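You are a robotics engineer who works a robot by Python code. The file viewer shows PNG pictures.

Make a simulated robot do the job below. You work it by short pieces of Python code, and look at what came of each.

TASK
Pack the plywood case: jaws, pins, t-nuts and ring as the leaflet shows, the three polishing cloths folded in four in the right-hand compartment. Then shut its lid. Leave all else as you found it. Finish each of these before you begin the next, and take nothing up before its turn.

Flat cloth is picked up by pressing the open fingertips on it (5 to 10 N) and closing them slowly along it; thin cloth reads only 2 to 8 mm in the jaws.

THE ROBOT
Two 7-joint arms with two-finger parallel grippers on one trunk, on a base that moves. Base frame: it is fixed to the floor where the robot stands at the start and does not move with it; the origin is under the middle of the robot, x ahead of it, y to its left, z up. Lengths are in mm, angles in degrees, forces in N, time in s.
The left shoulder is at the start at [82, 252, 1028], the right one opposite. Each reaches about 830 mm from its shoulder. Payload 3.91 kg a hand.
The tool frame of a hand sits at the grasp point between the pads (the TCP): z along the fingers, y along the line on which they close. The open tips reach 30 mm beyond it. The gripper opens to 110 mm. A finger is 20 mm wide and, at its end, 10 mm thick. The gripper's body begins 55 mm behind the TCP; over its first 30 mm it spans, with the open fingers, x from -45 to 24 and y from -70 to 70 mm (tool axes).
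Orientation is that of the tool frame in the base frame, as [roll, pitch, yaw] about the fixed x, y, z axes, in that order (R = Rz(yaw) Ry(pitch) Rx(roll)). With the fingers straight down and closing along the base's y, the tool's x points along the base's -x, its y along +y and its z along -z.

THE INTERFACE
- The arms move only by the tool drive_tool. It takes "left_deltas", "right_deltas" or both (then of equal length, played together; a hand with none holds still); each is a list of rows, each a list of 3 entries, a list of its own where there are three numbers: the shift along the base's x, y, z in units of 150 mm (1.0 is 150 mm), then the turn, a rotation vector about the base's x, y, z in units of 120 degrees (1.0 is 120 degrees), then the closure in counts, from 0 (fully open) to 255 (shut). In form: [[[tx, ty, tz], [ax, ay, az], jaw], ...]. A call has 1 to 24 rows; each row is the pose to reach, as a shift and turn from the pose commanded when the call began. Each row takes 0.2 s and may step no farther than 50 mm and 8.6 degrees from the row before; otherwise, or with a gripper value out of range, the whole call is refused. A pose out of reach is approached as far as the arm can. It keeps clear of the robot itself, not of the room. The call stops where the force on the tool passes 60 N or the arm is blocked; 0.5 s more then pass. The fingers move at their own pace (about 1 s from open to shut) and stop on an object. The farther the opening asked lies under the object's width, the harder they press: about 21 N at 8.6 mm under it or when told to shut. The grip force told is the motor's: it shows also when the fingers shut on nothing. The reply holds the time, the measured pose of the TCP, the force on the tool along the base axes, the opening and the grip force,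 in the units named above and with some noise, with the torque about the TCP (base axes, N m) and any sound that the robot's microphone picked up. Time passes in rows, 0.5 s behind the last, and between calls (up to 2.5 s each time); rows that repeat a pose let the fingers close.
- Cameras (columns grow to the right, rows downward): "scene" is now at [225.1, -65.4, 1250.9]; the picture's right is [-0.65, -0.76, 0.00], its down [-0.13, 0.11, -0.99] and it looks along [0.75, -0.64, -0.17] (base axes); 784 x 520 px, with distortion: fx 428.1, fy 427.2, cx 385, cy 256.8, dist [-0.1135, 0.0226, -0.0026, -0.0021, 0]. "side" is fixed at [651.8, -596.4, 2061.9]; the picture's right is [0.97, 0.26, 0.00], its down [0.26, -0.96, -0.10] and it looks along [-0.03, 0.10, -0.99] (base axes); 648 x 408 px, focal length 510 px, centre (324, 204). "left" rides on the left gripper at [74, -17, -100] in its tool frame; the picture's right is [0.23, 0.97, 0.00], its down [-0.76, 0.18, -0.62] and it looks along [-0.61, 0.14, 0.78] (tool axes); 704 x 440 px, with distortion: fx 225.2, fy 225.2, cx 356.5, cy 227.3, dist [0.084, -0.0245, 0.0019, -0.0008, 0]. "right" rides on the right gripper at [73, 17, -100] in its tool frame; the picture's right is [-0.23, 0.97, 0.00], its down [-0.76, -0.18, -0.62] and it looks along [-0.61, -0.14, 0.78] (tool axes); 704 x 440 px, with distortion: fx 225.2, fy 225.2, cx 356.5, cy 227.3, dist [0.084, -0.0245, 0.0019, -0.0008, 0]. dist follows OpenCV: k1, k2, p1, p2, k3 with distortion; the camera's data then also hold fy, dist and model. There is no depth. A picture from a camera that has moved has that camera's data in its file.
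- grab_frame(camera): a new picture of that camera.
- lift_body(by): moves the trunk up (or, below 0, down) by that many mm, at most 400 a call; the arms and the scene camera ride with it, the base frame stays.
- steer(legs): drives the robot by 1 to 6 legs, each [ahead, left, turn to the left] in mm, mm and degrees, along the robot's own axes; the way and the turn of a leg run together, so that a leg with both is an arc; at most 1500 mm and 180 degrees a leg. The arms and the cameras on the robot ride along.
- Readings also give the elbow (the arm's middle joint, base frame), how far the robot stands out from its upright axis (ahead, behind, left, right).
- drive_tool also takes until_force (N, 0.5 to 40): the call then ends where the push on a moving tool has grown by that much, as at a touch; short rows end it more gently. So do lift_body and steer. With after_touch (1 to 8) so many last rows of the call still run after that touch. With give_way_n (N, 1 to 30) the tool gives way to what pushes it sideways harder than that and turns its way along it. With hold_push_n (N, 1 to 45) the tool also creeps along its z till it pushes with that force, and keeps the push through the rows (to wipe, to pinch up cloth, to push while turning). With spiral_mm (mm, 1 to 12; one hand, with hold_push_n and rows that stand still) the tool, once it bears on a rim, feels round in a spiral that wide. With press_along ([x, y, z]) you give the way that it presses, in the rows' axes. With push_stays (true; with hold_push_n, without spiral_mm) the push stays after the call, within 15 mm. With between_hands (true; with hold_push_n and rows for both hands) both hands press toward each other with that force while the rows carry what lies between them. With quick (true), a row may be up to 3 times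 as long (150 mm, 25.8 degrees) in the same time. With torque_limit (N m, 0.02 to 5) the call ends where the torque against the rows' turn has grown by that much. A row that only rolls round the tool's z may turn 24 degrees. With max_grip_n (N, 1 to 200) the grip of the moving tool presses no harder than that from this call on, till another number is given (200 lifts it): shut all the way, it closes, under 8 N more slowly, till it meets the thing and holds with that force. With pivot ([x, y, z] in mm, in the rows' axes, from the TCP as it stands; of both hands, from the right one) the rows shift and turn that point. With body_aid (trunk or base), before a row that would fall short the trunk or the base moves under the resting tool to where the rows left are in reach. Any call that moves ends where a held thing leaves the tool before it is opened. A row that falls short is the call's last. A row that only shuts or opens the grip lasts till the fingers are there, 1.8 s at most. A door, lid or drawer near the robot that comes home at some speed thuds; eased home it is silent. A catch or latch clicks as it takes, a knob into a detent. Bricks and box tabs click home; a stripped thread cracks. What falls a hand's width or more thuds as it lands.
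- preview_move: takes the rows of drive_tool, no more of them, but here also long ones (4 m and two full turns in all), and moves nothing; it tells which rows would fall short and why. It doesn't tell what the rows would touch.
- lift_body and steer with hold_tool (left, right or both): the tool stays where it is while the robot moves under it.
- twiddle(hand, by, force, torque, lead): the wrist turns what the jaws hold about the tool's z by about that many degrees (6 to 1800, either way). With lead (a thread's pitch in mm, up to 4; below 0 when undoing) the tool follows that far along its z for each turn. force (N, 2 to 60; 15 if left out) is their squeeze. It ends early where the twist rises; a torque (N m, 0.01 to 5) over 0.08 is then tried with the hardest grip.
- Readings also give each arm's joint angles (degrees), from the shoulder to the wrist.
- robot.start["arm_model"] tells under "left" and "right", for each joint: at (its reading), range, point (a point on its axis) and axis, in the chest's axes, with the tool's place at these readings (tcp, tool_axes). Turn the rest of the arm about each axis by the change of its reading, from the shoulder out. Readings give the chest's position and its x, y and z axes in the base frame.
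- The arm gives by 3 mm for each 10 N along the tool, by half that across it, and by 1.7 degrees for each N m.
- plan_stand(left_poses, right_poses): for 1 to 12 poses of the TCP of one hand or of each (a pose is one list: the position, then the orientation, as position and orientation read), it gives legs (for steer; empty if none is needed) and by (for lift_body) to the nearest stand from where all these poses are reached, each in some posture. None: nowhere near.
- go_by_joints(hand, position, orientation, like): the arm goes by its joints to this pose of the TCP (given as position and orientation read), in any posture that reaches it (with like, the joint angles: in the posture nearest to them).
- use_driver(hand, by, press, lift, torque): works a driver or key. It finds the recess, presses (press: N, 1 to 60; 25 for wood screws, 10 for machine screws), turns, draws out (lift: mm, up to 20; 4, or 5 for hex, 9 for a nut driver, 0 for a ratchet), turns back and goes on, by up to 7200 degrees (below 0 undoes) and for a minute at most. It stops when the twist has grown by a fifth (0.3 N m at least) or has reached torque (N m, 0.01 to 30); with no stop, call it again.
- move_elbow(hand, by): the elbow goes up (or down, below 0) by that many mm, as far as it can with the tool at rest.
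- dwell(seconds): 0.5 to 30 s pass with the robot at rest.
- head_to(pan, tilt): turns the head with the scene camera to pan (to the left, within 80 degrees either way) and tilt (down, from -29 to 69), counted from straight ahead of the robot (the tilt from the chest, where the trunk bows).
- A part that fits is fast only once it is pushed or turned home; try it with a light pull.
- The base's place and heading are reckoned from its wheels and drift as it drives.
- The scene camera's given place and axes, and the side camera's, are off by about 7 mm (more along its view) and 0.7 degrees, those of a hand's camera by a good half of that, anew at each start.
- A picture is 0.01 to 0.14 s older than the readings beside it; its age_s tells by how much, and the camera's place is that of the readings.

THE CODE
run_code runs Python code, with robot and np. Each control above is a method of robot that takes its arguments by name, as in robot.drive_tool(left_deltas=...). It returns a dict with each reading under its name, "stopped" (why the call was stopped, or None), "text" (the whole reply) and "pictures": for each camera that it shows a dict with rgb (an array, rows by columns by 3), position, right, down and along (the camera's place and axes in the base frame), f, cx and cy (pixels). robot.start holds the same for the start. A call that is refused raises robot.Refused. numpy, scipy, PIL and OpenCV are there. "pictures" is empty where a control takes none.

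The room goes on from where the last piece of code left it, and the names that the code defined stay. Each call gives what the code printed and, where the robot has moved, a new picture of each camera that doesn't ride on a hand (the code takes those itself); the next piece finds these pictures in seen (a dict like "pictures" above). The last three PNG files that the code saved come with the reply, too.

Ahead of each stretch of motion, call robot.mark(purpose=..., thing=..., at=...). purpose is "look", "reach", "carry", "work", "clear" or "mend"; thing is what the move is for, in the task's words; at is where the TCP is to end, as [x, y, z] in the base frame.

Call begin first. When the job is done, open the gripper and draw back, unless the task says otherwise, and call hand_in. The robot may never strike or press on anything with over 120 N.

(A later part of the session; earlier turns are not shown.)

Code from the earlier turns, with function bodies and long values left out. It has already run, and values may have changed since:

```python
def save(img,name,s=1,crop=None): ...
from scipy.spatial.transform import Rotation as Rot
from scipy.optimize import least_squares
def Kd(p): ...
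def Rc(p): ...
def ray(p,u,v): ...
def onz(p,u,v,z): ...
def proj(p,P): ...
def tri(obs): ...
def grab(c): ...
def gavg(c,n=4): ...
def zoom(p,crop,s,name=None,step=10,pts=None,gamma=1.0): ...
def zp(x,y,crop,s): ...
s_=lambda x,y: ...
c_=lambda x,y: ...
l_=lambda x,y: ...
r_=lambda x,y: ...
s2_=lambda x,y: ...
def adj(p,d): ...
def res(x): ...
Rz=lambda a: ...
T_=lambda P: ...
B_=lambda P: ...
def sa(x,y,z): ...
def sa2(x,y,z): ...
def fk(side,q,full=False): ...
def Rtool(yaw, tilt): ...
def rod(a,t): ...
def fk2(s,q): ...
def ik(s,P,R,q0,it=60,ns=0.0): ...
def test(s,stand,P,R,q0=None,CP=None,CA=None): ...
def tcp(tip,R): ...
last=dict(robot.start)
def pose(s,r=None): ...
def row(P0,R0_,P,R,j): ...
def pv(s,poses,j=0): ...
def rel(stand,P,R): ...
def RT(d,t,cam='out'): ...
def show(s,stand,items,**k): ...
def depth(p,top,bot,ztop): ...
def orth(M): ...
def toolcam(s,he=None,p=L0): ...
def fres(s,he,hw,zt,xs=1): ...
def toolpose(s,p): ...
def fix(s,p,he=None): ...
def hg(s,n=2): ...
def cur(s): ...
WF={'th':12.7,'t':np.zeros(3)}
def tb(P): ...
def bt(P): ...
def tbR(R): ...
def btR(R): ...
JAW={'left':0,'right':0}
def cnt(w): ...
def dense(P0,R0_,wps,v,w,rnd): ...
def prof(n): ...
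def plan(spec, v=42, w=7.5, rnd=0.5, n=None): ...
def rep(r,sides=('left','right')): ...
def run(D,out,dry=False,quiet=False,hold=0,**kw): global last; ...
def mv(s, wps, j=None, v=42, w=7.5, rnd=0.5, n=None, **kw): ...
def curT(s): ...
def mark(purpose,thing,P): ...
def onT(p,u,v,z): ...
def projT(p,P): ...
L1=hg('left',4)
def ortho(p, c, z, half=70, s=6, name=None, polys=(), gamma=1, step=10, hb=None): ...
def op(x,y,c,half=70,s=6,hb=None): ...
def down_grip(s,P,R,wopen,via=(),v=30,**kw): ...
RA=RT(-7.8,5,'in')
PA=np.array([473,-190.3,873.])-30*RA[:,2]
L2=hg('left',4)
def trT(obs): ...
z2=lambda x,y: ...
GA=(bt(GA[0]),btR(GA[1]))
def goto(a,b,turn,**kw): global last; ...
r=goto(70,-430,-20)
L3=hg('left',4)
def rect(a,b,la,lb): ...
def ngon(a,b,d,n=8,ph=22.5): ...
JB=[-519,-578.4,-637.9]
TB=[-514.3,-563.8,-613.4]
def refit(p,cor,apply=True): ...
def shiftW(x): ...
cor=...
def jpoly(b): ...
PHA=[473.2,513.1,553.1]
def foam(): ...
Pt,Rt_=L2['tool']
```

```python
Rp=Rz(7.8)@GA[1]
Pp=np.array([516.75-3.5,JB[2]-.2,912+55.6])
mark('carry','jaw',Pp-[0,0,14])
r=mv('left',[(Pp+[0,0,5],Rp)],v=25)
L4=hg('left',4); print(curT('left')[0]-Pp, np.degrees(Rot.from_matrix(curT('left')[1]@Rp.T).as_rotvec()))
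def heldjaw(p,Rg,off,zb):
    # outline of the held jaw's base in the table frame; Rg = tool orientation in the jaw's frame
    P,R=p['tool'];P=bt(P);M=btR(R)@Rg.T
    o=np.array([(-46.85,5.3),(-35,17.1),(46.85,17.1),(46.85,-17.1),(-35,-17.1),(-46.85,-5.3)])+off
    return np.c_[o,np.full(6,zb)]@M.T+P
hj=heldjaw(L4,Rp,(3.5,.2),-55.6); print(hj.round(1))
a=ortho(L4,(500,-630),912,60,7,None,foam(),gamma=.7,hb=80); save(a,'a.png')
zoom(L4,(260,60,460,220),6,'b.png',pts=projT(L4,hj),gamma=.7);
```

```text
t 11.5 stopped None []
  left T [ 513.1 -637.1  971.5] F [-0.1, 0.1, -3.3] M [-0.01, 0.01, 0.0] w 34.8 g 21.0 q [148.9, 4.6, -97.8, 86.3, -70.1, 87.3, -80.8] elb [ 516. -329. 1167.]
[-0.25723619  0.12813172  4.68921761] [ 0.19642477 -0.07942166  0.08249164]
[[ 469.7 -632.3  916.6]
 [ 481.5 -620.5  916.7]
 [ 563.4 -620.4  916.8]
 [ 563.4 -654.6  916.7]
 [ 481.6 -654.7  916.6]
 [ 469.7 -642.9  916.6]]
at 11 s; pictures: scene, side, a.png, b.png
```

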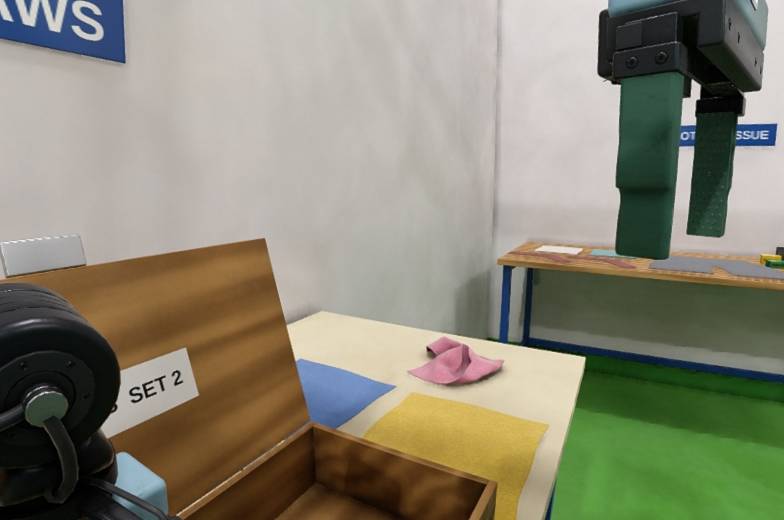

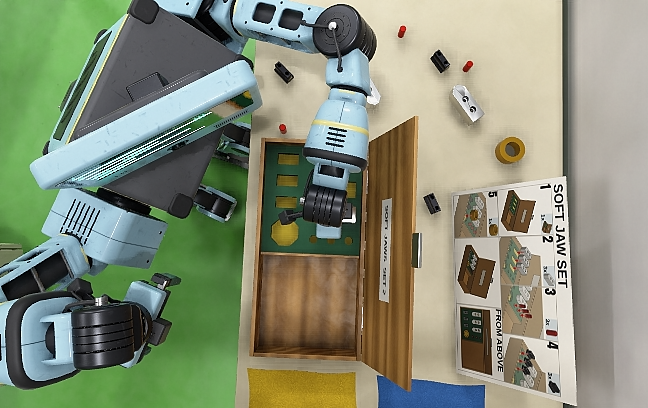

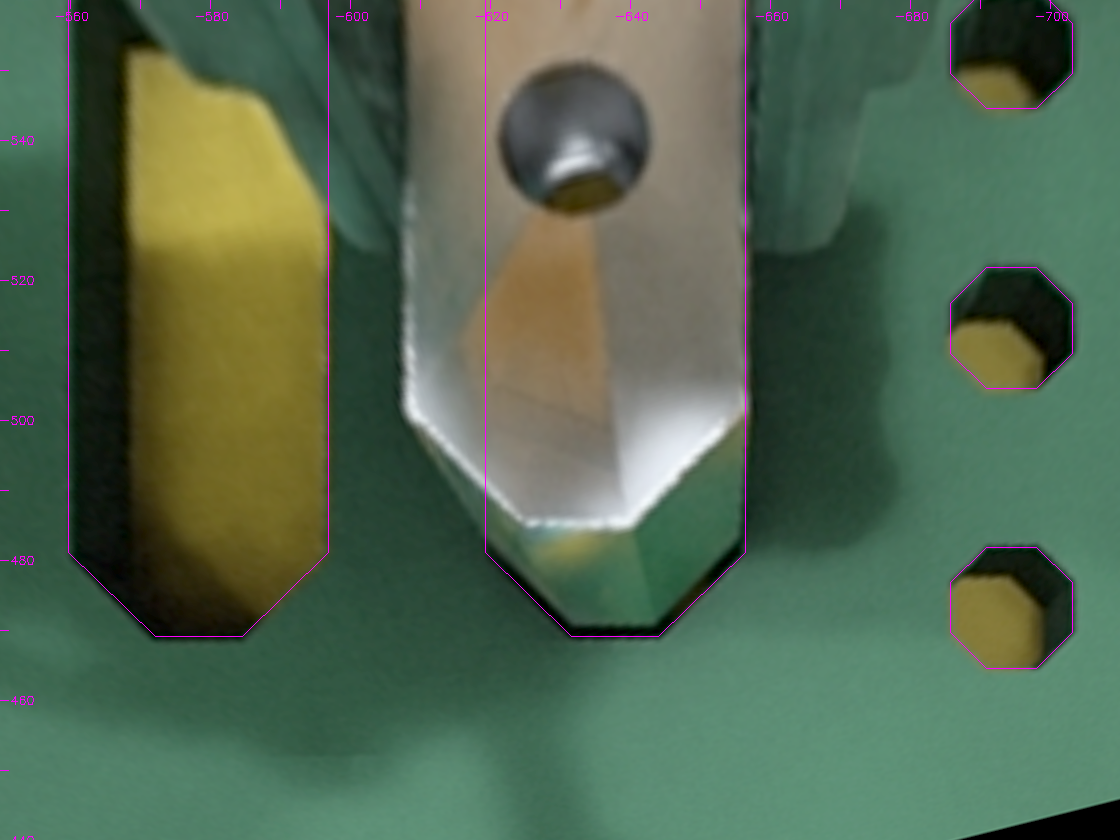

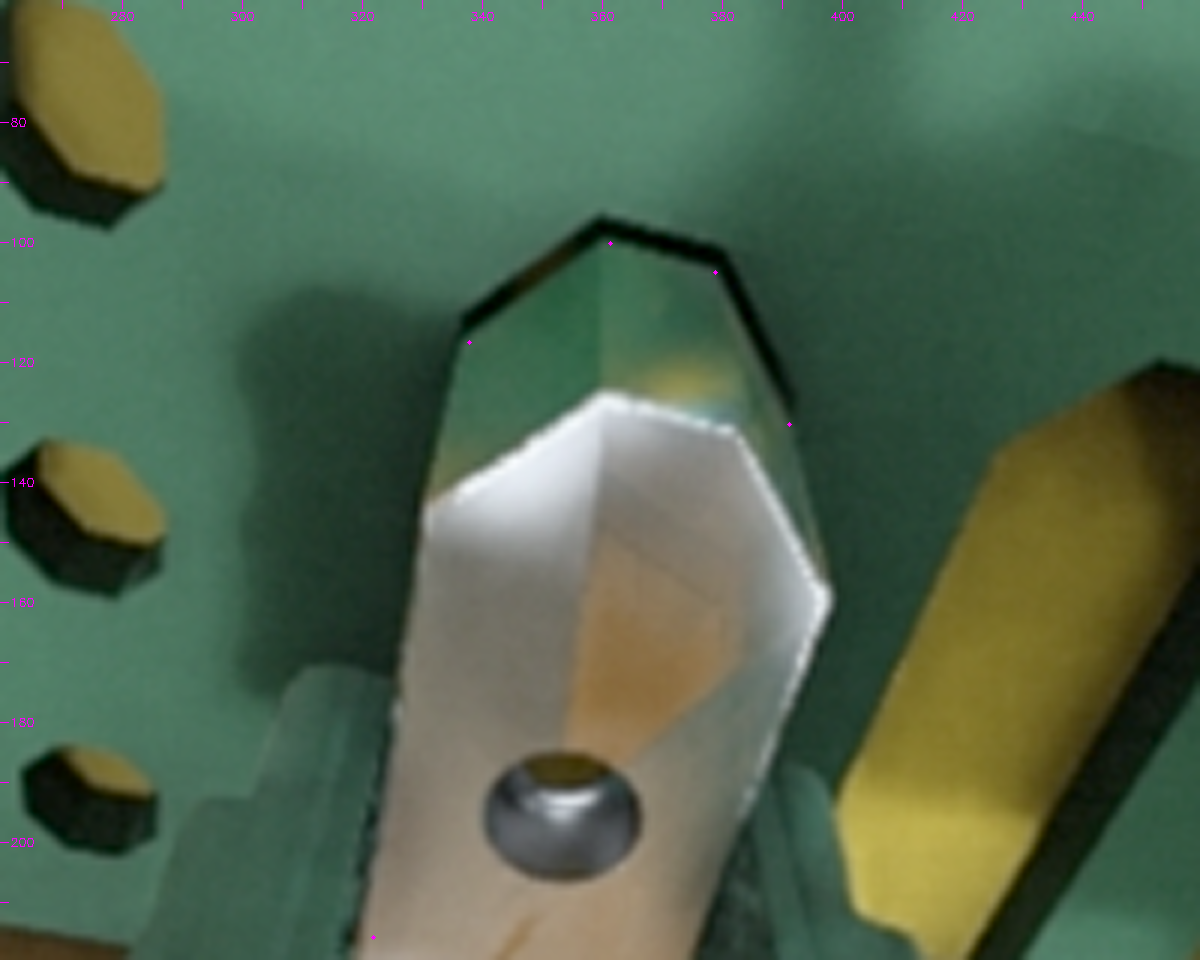

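```python
def insert(s,P,R,dz,f=6,n=4):
    D={s:cur(s)}; P0=bt(D[s][0]); P=np.array(P,float); L=[]
    for i in range(1,n+1):
        q=P.copy(); q[2]=P0[2]+(P[2]-dz-P0[2])*i/n; L.append((tb(q),tbR(R),JAW[s]))
    r=run(D,{s:L},until_force=f); print('sank',(P[2]-curT(s)[0][2]).round(1),(curT(s)[0]-P)[:2].round(1)); return r
r=insert('left',Pp+[0.1,-.1,0],Rp,17,5)
print(r['text'][:300])
L5=hg('left',2); zoom(L5,(260,60,460,220),5,'b.png',gamma=.7);
```

```text
t 12.7 stopped None []
  left T [ 513.9 -636.9  951.2] F [0.1, -0.1, -1.1] M [0.01, 0.0, -0.01] w 34.8 g 21.0 q [147.0, 5.0, -98.8, 87.8, -71.9, 85.2, -79.9] elb [ 520. -329. 1157.]
sank 15.9 [0.4 0.2]
clock: 12.7
left_position: [645.2, -504.6, 946.8]
left_orientation: [-179.7, 5.0, -166.9]
left_wrist_force: [0.1, -0.1, -1.1]
left_wrist_torque: [0.01, 0.0, -0.01]
left_gripper_width: 34.8
left_grasp_force: 21.0
left_joint angles: [147.0, 5.0, -98.8, 87.8, -71.9, 85.2, -79.9]
left_elbow: [583.0, -20
at 13 s; pictures: scene, side, b.png
```

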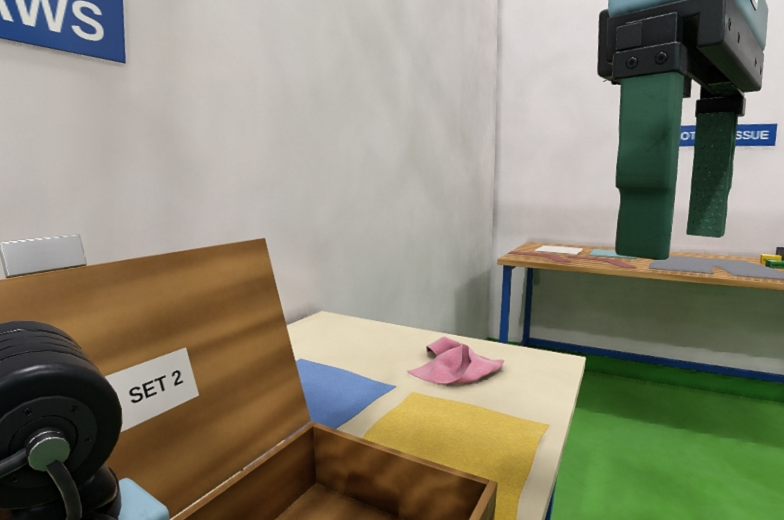

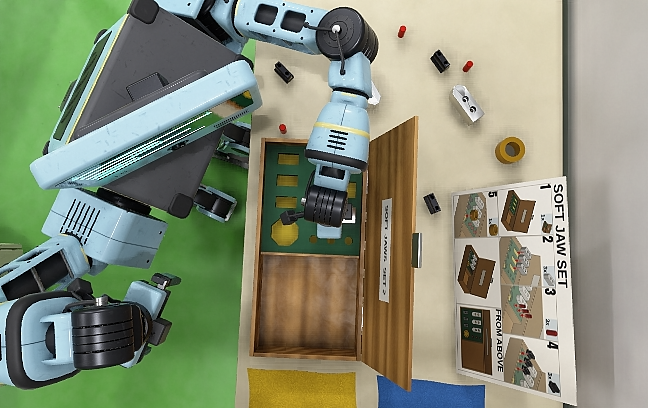

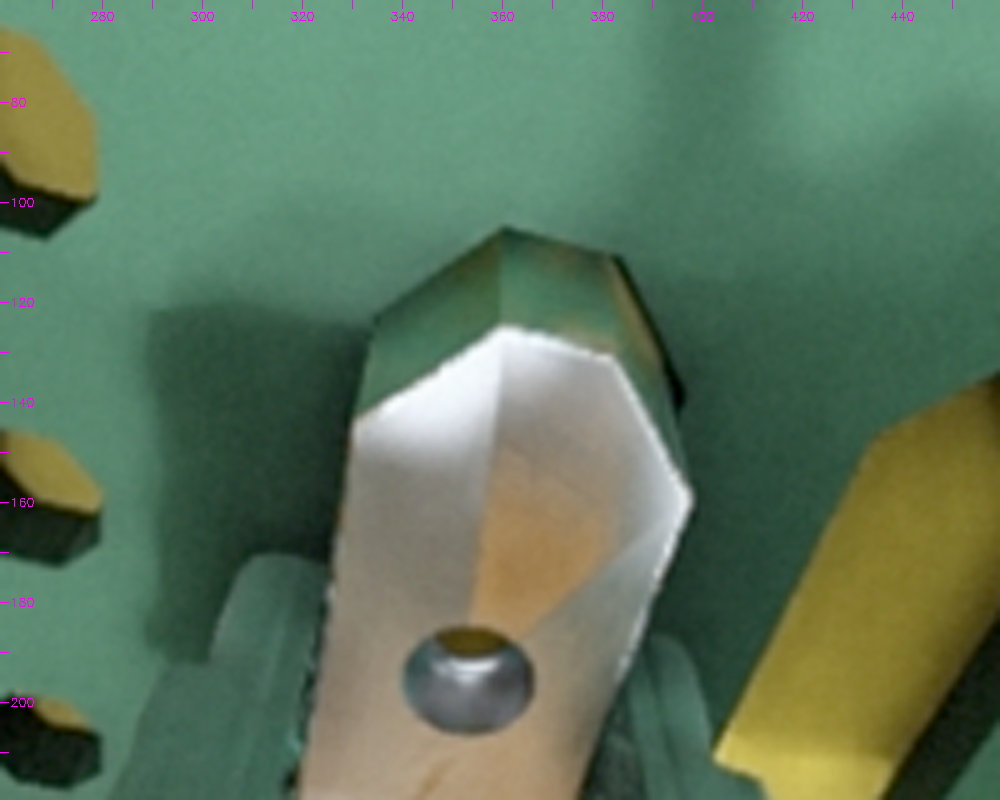

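```python
def release_go(s,wopen,wps,wnext,dry=False,**kw):
    D,out=plan({s:([(tb(p),tbR(r)) for p,r in wps],lambda u:cnt(wopen) if u<.35 else cnt(wnext))},**kw)
    out[s]=[(D[s][0],D[s][1],cnt(wopen))]+out[s]
    return run(D,out,dry=dry)
P,R=curT('left')
RB=RT(120,3,'in'); hovB=np.array([582,-330,975.])
wps=[(P+[0,0,55],R),(np.array([505,-560,1015]),RT(20,5,'in')),(np.array([520,-380,1010]),RT(85,4,'in')),(hovB,RB)]
r=release_go('left',46,wps,60,dry=True)
if 'every row' in r['text']:
    mark('reach','jaw',hovB); r=release_go('left',46,wps,60)
    L6=hg('left',4); save(L6['rgb'],'a.png',2); ortho(L6,(582,-330),892,65,6,'b.png')
```

```text
21 rows: every row is in reach
t 17.5 stopped None []
  left T [ 581.3 -328.8  973.2] F [-0.1, 0.0, -0.1] M [0.01, -0.02, 0.0] w 59.6 g 0.0 q [154.7, 55.2, -103.8, 114.5, -68.8, 96.5, 17.2] elb [ 492.  -45. 1134.]
at 17 s; pictures: scene, side, a.png, b.png
```

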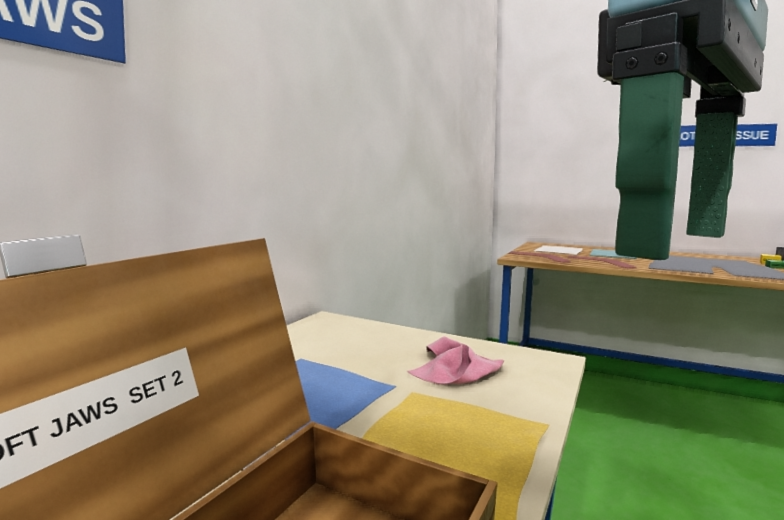

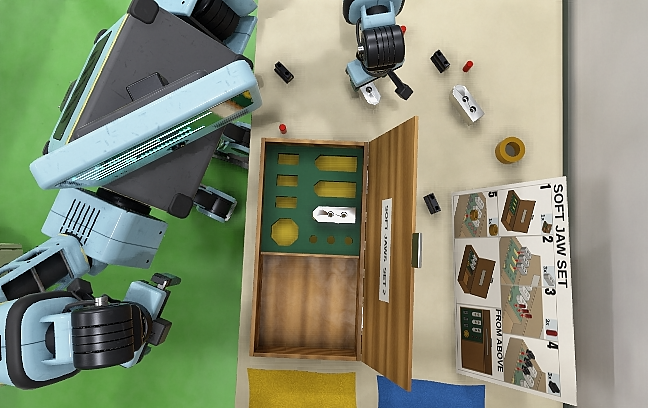

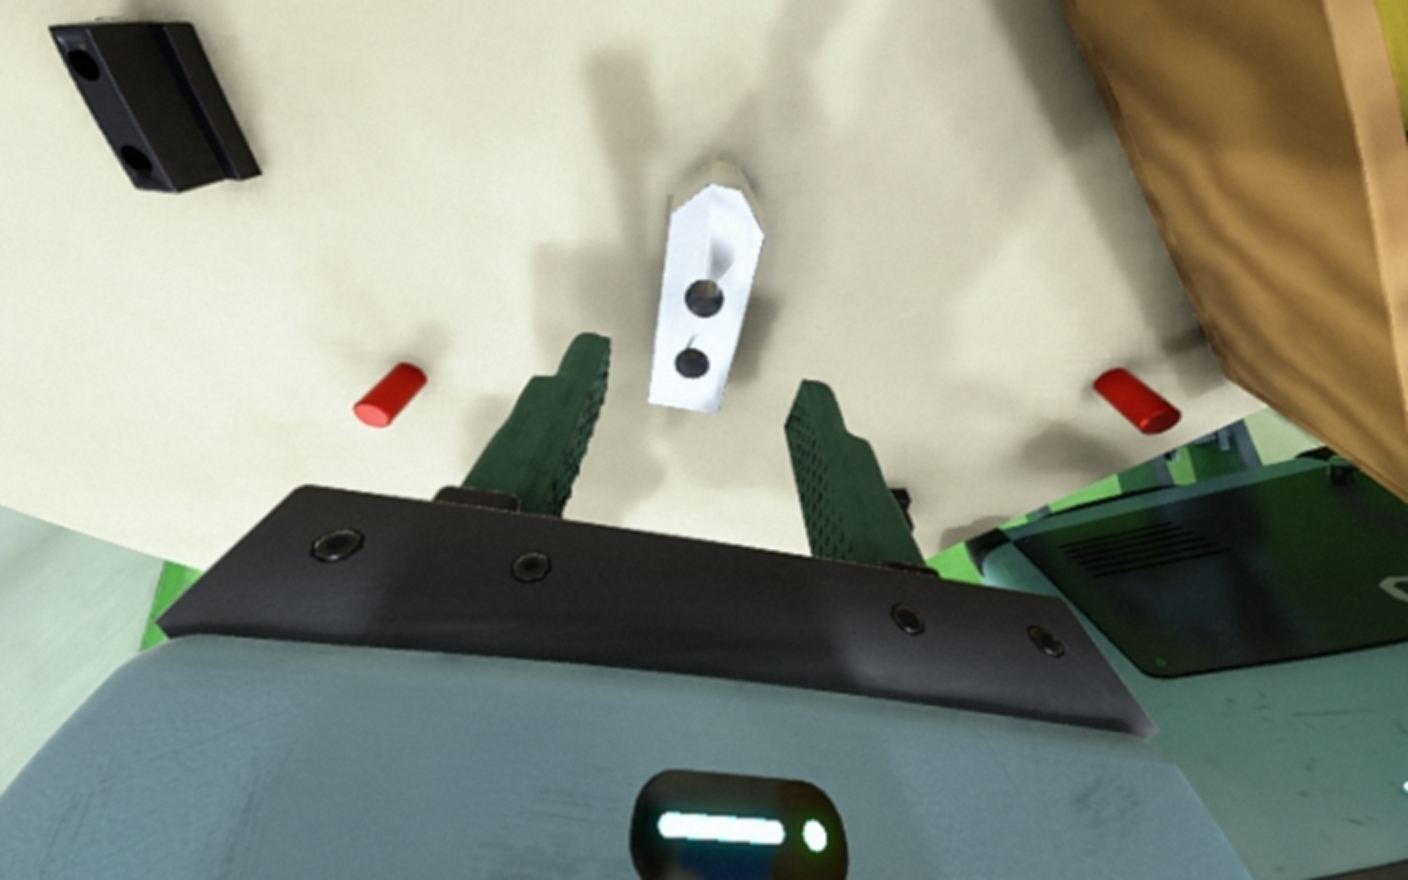

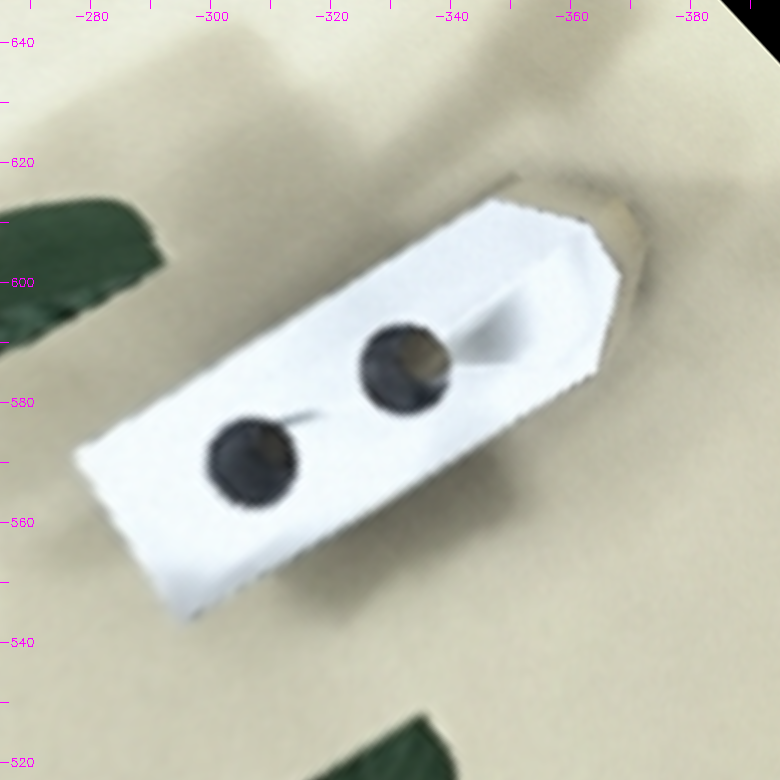

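```python
from scipy.ndimage import map_coordinates, gaussian_filter
def efit(p,polys,c0,rng=(4,2.5,1.5),free=(0,1,2,3),mask=None,name=None,crop=None,s=5,thr=4):
    img=gaussian_filter(p['rgb'].astype(float),(.6,.6,0)); S=[];T=[]
    for pl in polys:
        pl=np.array(pl,float)
        for i in range(len(pl)):
            a,b=pl[i],pl[(i+1)%len(pl)];L=np.linalg.norm(b-a);n=max(1,int(L/2))
            for t in (np.arange(n)+1)/(n+1): S.append(a+(b-a)*t);T.append((b-a)/L)
    S=np.array(S);T=np.array(T);c0=np.array(c0,float);x=np.zeros(4);free=list(free)
    tr=lambda X,x:((X-c0)@Rz(x[3]).T+c0+x[:3])@Rz(WF['th']).T+WF['t']
    for rg in rng:
        uv=proj(p,tr(S,x)); tt=proj(p,tr(S+T*.5,x))-uv; tt/=np.linalg.norm(tt,axis=1)[:,None]; nn=np.c_[-tt[:,1],tt[:,0]]
        d=np.arange(-rg-.5,rg+.51,.125); G=uv[:,None]+d[None,:,None]*nn[:,None]
        I=np.stack([map_coordinates(img[...,k],[G[...,1],G[...,0]],order=1,mode='nearest') for k in range(3)],-1)
        g=np.linalg.norm(I[:,8:]-I[:,:-8],axis=2); k=g.argmax(1); gm=g.max(1); off=d[4:-4][k]
        ok=(gm>thr)&(k>0)&(k<g.shape[1]-1)&(uv[:,0]>4)&(uv[:,0]<img.shape[1]-4)&(uv[:,1]>4)&(uv[:,1]<img.shape[0]-4)
        if mask is not None: ok&=mask(uv)
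        E=uv+off[:,None]*nn
        def f(y):
            z=np.zeros(4);z[free]=y; return ((proj(p,tr(S[ok],z))-E[ok])*nn[ok]).sum(1)
        so=least_squares(f,x[free],loss='cauchy',f_scale=.5); x[free]=so.x
    print('efit',x.round(2),'n',ok.sum(),'med',np.median(np.abs(so.fun)).round(2))
    if name:
        uv=proj(p,tr(S[ok],x)); crop=crop or (max(0,int(uv[:,0].min())-15),max(0,int(uv[:,1].min())-15),int(uv[:,0].max())+15,int(uv[:,1].max())+15)
        zoom(p,crop,s,name,pts=uv,gamma=.75)
    return x
JO=np.array([(-46.85,5.3),(-35,17.1),(46.85,17.1),(46.85,-17.1),(-35,-17.1),(-46.85,-5.3)])
def place2(o,c,yaw): return np.c_[o,np.zeros(len(o))]@Rz(yaw).T+np.array(c,float)
def fitjaw(p,c,yaw,name=None,**k):
    x=efit(p,[place2(JO,c,yaw)],c,name=name,**k); return np.array(c)+x[:3],yaw+x[3]
cB,yB=fitjaw(L6,(581,-325.3,891),121); print(cB,yB)
RB=RT(yB,3,'in'); PB=cB+[0,0,-15]-30*RB[:,2]+Rz(yB)@[1,0,0]
mark('reach','jaw',PB)
r=down_grip('left',PB,RB,48)
L7=hg('left',4); cB2,yB2=fitjaw(L7,cB,yB,'a.png'); print(cB2,yB2)
```

```text
efit [-0.09  0.02 -0.37  0.28] n 118 med 0.25
[ 580.9096177  -325.27670026  890.63157699] 121.27643919168335
t 19.5 stopped None []
  left T [ 582.  -324.6  904.7] F [0.0, -0.2, 0.0] M [0.03, -0.02, 0.01] w 34.8 g 21.3 q [148.7, 57.4, -108.3, 118.7, -76.5, 88.8, 19.5] elb [ 496.  -38. 1108.]
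efit [0.37 0.09 0.74 0.3 ] n 111 med 0.26
[ 581.27933893 -325.18372759  891.37022482] 121.58106476558592
at 20 s; pictures: scene, side, a.png
```

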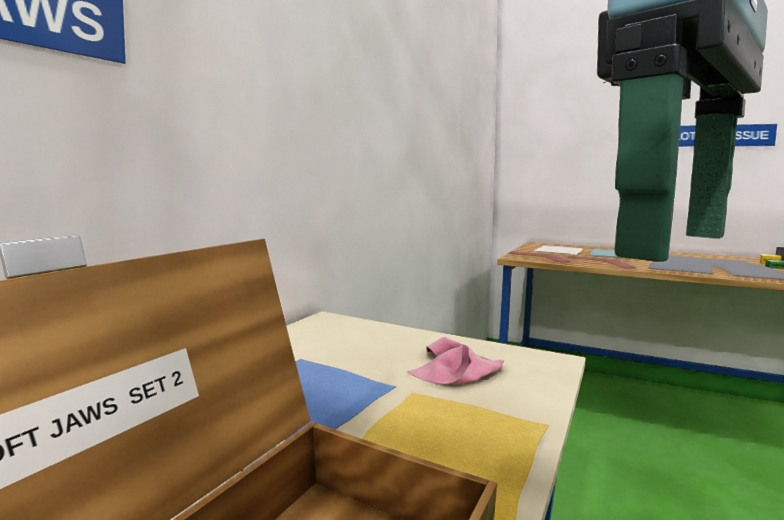

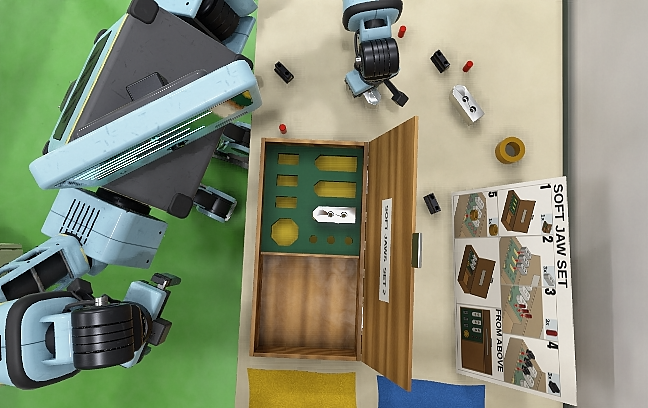

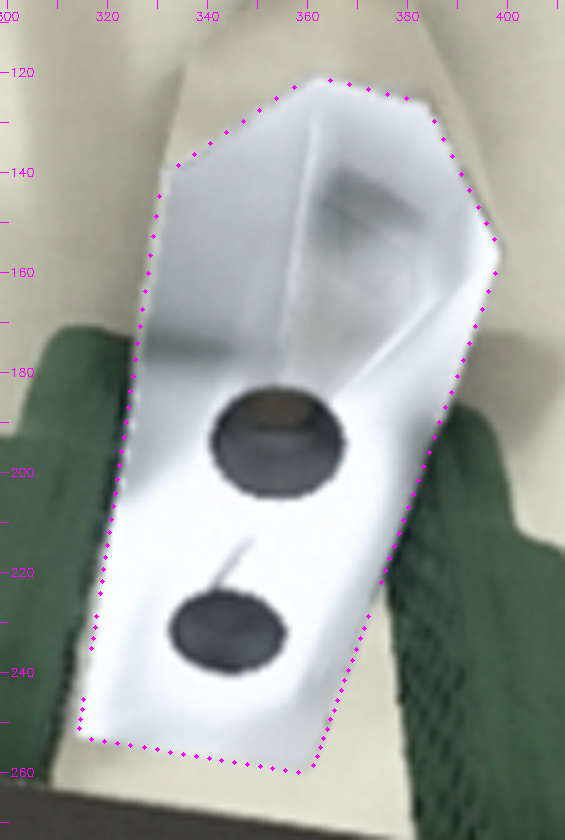

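```python
def grip_rel(p,c,yaw,h):
    # tool pose in the frame of the part (origin: middle of its base)
    P,R=p['tool']; return Rz(-yaw)@(bt(P)-(np.array(c)-[0,0,h])),Rz(-yaw)@btR(R)
def at(G,c,yaw=0): return np.array(c,float)+Rz(yaw)@G[0],Rz(yaw)@G[1]
def held(p,G):
    P,R=p['tool']; M=btR(R)@G[1].T; return bt(P)-M@G[0],np.degrees(Rot.from_matrix(M).as_rotvec())
def foam3(ix=None): return [np.c_[o,np.full(len(o),912.)] for i,o in enumerate(foam()) if ix is None or i in ix]
GB=grip_rel(L7,cB2,yB2,39); print(GB[0])
tg=np.array([516.7,JB[1],912])
wps=[at(GB,(575,-325,900),yB2-5),at(GB,(520,-385,968),75),at(GB,(508,-520,972),12),at(GB,tg+[0,0,45]),at(GB,tg+[0,0,5])]
mark('carry','jaw',at(GB,tg-[0,0,16])[0])
r=mv('left',wps,rnd=.4,hold=1)
L8=hg('left',4); print(held(L8,GB))
x=efit(L8,foam3([0,7,8]),tg,free=(0,1,2,3))
save(ortho(L8,(500,-590),912,60,6,None,foam(),gamma=.7,hb=115),'a.png')
```

```text
[-0.54182379  0.0633559  52.92012167]
t 24.1 stopped None []
  left T [ 516.9 -578.   969.4] F [0.1, 0.1, -3.3] M [-0.02, 0.0, 0.01] w 34.8 g 20.7 q [142.4, 15.6, -89.5, 97.6, -74.7, 93.3, -78.3] elb [ 544. -272. 1135.]
(array([ 517.22031632, -579.01862954,  917.2648544 ]), array([-0.05557246,  0.13727238,  0.11223895]))
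efit [-0.96  0.37  0.6   0.21] n 149 med 0.3
at 24 s; pictures: scene, side, a.png
```

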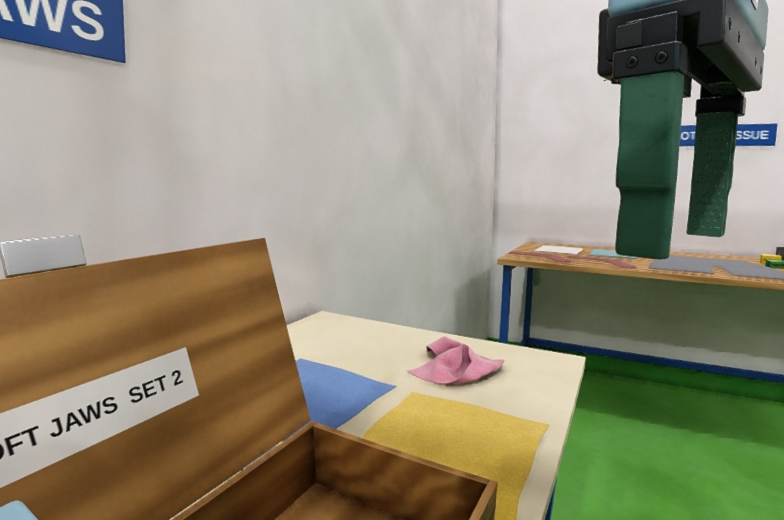

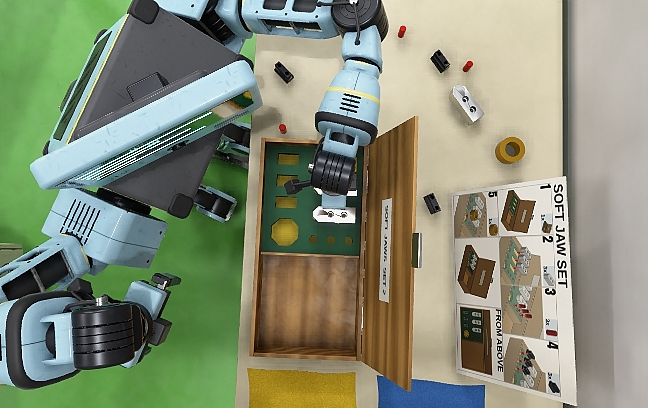

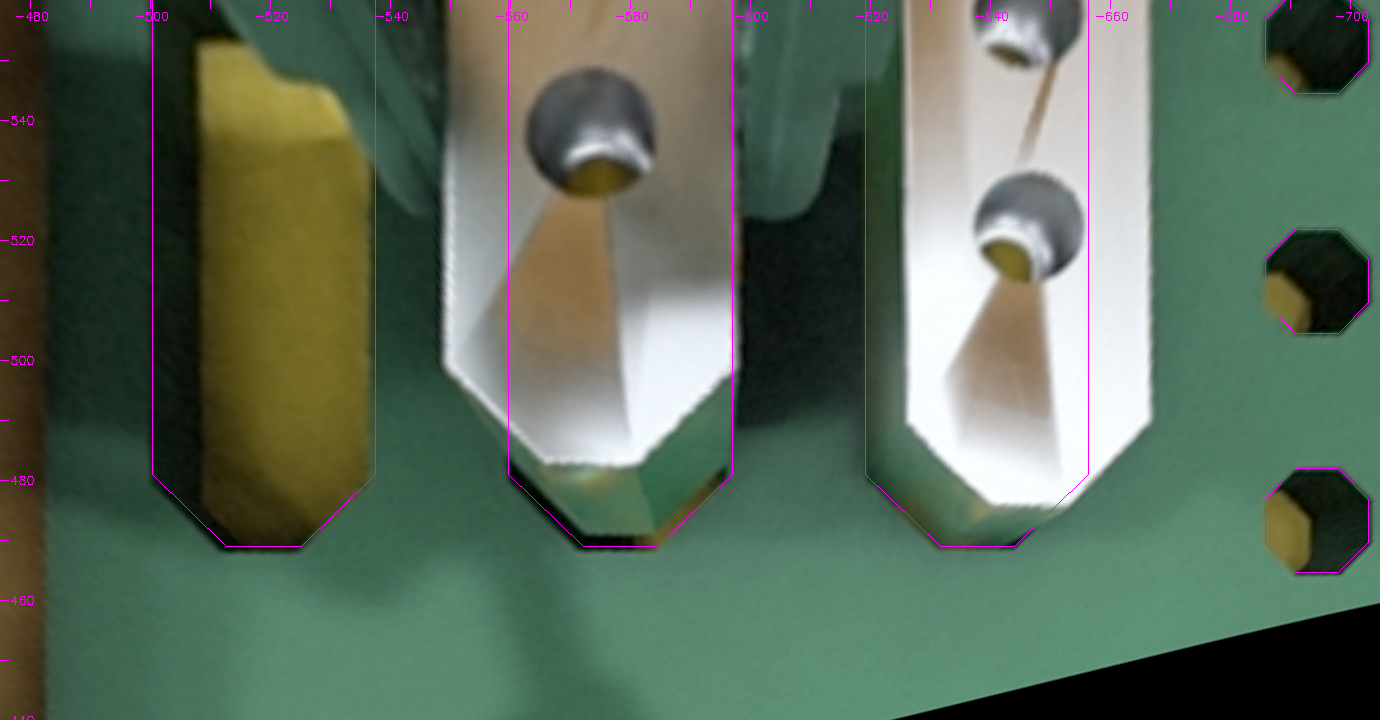

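```python
P,R=at(GB,(516.3,-578.2,912),.2)
r=insert('left',P,R,17.5,5)
P,R=curT('left')
RC=RT(-52,25); tipC=np.array([818.5,-355.5,877.]); hovC=tipC-30*RC[:,2]+[0,0,60]
wps=[(P+[0,0,55],R),(np.array([505,-510,1015]),RT(20,3,'in')),(np.array([550,-370,1010]),Rtool(80,-5)),(np.array([700,-330,995]),Rtool(115,-20)),(hovC,RC)]
release_go('left',45,wps,58,dry=True);
```

```text
t 25.8 stopped stopped in row 4 (left hand): the force on the tool changed by as much as was asked; the commanded pose now lies on the row's line, as far along as the tool got []
  left T [ 516.  -576.7  948.6] F [-0.2, 0.1, -3.1] M [-0.02, -0.01, 0.01] w 34.8 g 20.9 q [140.5, 16.1, -90.6, 99.3, -76.6, 91.8, -77.3] elb [ 547. -271. 1123.]
sank 15.5 [0.3 0.7]
24 rows: every row is in reach
at 26 s; pictures: scene, side
```

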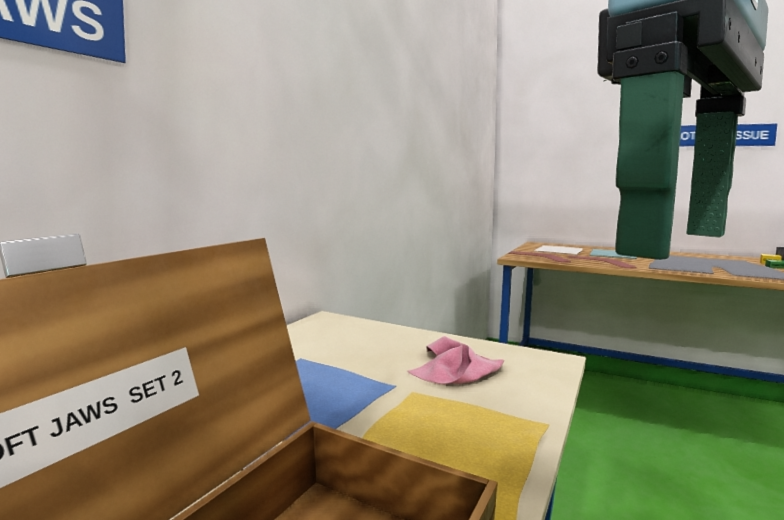

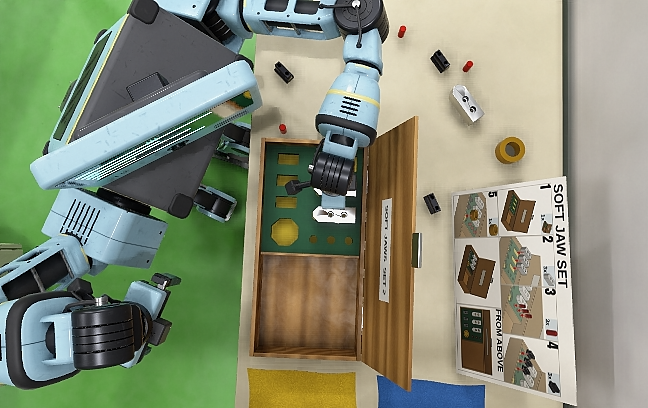

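```python
def pvT(s,wps):
    P0,R0_=cur(s); r=robot.preview_move(**{s+'_deltas':[row(P0,R0_,tb(p),tbR(R),JAW[s]) for p,R in wps]}); print(r['text']); return 'every row' in r['text']
R1=RT(0,25)
ok=pvT('left',wps+[(np.array([600,-340,1010.]),RT(-25,25)),(np.array([500,-430,1020.]),RT(-5,25)),(np.array([504,-519,1000.]),R1),(np.array([504,-519,946.]),R1),(np.array([460,-694,1000.]),R1),(np.array([460,-694,945.]),R1),(np.array([540,-694,945.]),R1)])
mark('reach','jaw',hovC); r=release_go('left',45,wps,58)
L9=hg('left',4); save(L9['rgb'],'a.png',2); ortho(L9,(818,-355),891,65,6,'b.png');
```

```text
left hand would fall short: row 8, 9, 10, 11, 12 (row 8: joint 6, 7 at its end (1 is at the shoulder); short by 19.0 mm and 75.0 degrees; another posture of the arm reaches the last pose; with body_aid the robot looks for a place from which the rows are in reach)
t 31.4 stopped None []
  left T [ 809.9 -344.5  963.5] F [0.0, 0.3, -0.2] M [-0.04, 0.0, -0.01] w 57.6 g 0.1 q [140.1, 48.7, -97.4, 74.8, -78.3, 72.4, -6.7] elb [ 527.  -85. 1093.]
at 31 s; pictures: scene, side, a.png, b.png
```

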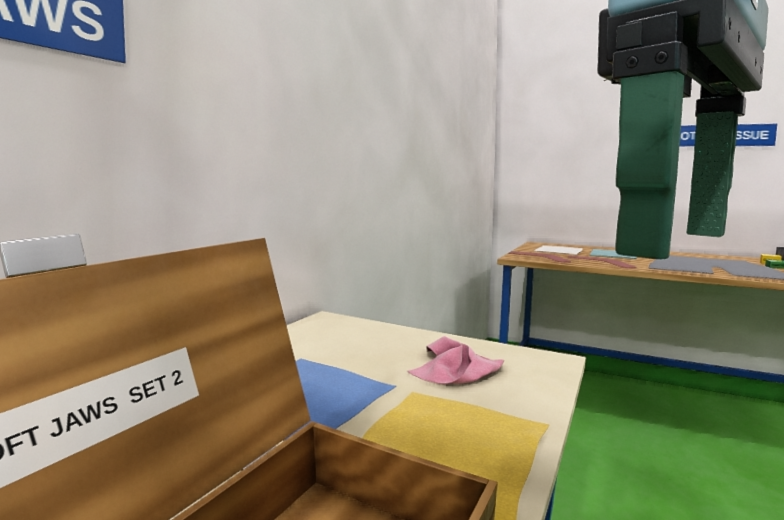

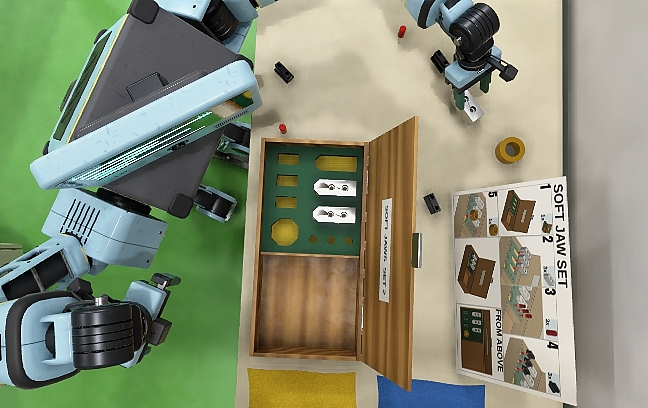

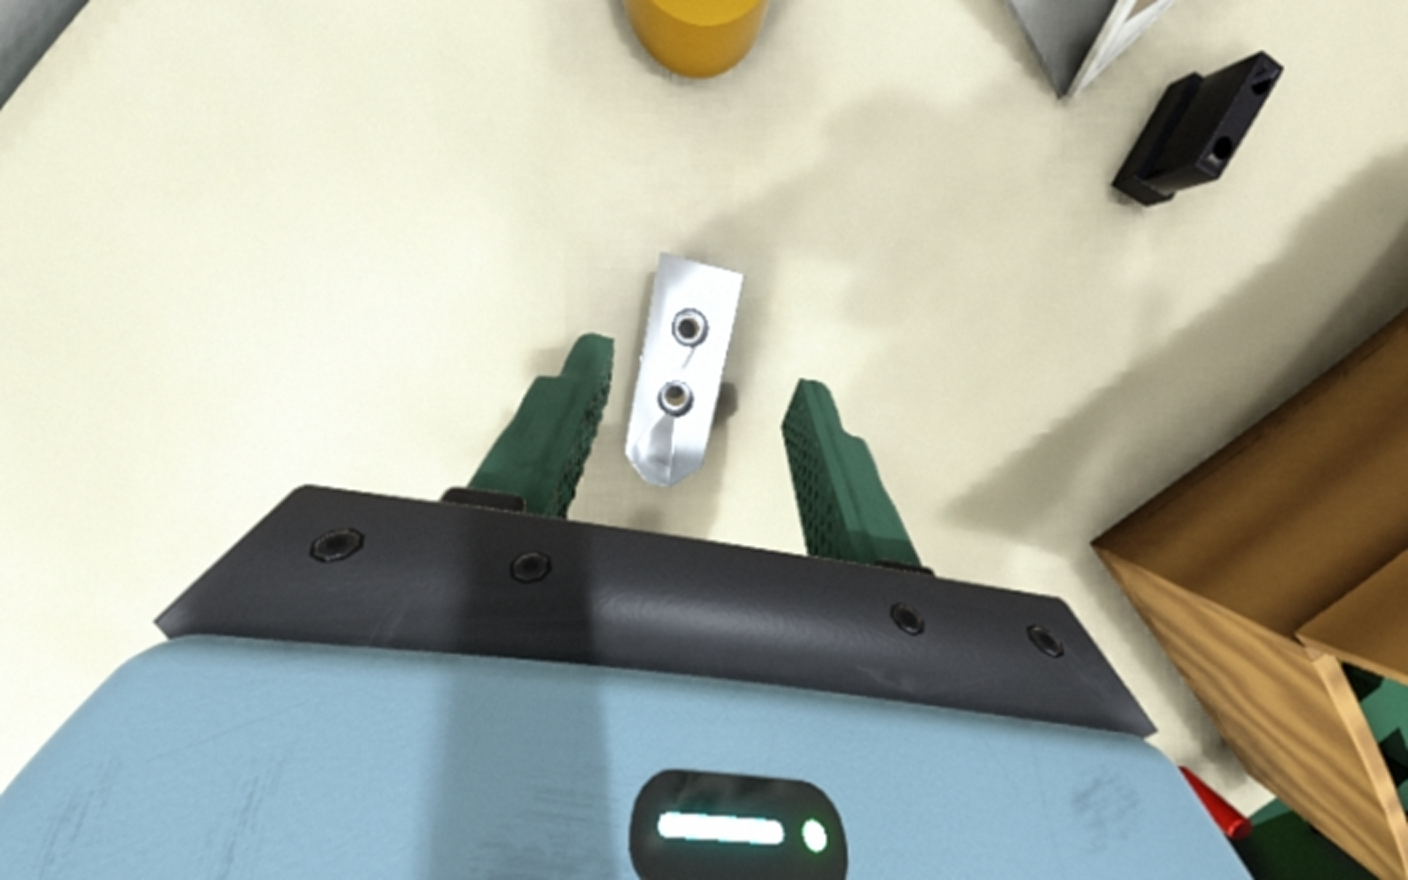

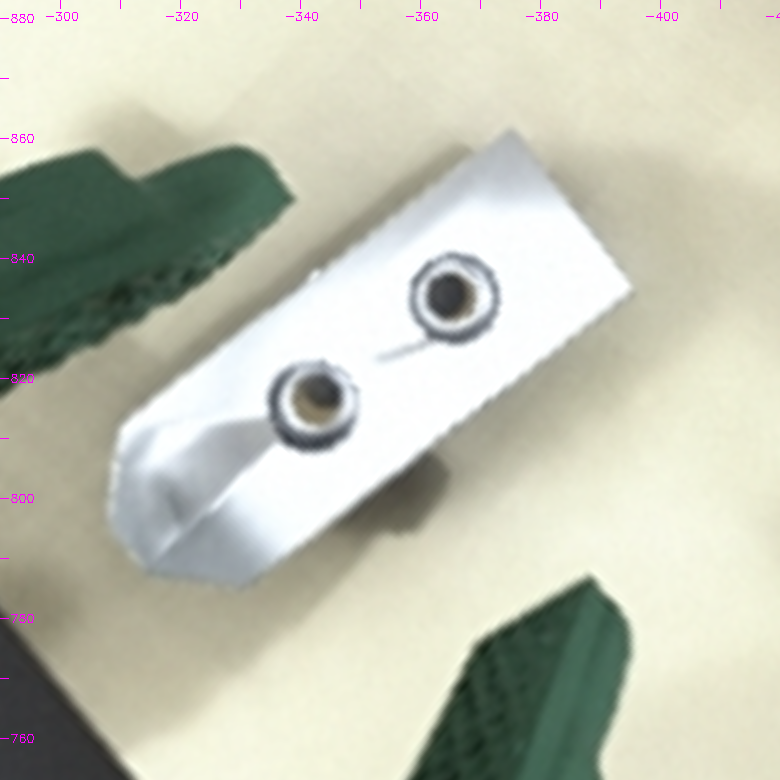

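```python
cC,yC=fitjaw(L9,(820.2,-348.4,891),-52.7); print(cC,yC)
for t in (25,20):
    R1=RT(0,t)
    ok=pvT('left',[(np.array([600,-340,1010.]),RT(-25,t)),(np.array([500,-430,1020.]),RT(-5,t)),(np.array([504,-519,1000.]),R1),(np.array([504,-519,946.]),R1),(np.array([504,-519,1000.]),R1),(np.array([460,-694,1000.]),R1),(np.array([460,-694,945.]),R1),(np.array([540,-694,945.]),R1)])
```

```text
efit [-0.39  0.39  0.2   0.12] n 118 med 0.25
[ 819.80582838 -348.01207855  891.19846446] -52.58017871265758
every row is in reach
every row is in reach
at 31 s; pictures: scene, side
```

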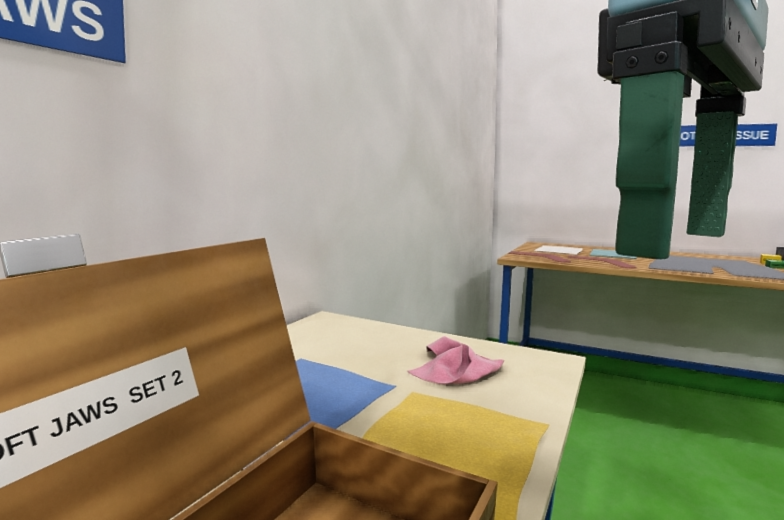

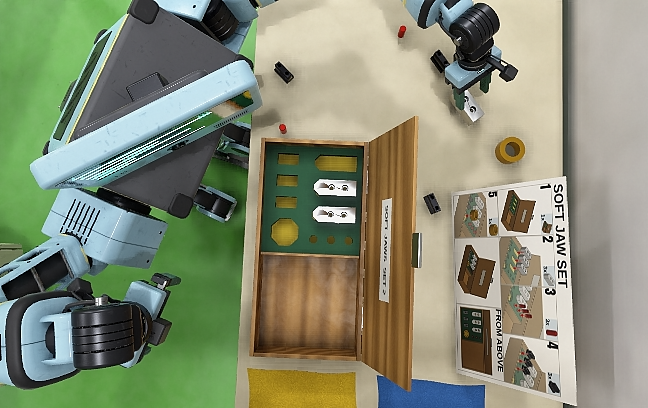

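```python
tc=toolcam('left')
def onx(c,u,v,x):
    d=ray(c,u,v);o=c['position'];return o+d*(x-o[0])/d[0]
for uv in [(246,156),(224,175.5),(209,176.5),(146,231)]: print(uv,onx(tc,*uv,9.5).round(1),onx(tc,*uv,7).round(1))
for uv in [(449,199),(464,223),(476,228),(520,291)]: print(uv,onx(tc,*uv,9.5).round(1),onx(tc,*uv,7).round(1))
RC=RT(yC,22); PC=cC+[0,0,-12.5]-30*RC[:,2]+Rz(yC)@[3,0,0]
mark('reach','jaw',PC)
r=down_grip('left',PC,RC,48)
L10=hg('left',4); cC2,yC2=fitjaw(L10,cC,yC,'a.png'); print(cC2,yC2)
GC=grip_rel(L10,cC2,yC2,39); print(GC[0])
```

```text
(246, 156) [  9.5 -63.1  29. ] [  7.  -65.1  34. ]
(224, 175.5) [  9.5 -64.    3.8] [  7.  -66.    7.8]
(209, 176.5) [  9.5 -68.8   0.3] [  7.  -71.    4.2]
(146, 231) [  9.5 -68.8 -39.2] [  7.  -71.  -36.8]
(449, 199) [ 9.5 63.2 29.6] [ 7.  66.2 34.7]
(464, 223) [ 9.5 63.4  3.9] [ 7.  66.4  8. ]
(476, 228) [ 9.5 69.4  1.1] [ 7.  72.6  5.1]
(520, 291) [  9.5  69.9 -39.8] [  7.   73.2 -37.5]
t 33.1 stopped None []
  left T [ 814.8 -340.3  905.7] F [0.2, 0.1, -0.1] M [-0.12, -0.1, -0.05] w 34.8 g 21.3 q [134.6, 48.4, -98.4, 73.9, -80.0, 69.4, -8.8] elb [ 532.  -90. 1071.]
efit [ 0.02  0.24 -1.59  0.07] n 111 med 0.3
[ 819.82990491 -347.77001385  889.60691183] -52.506044475609784
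[-8.1708307  -0.1355473  55.77855972]
at 33 s; pictures: scene, side, a.png
```

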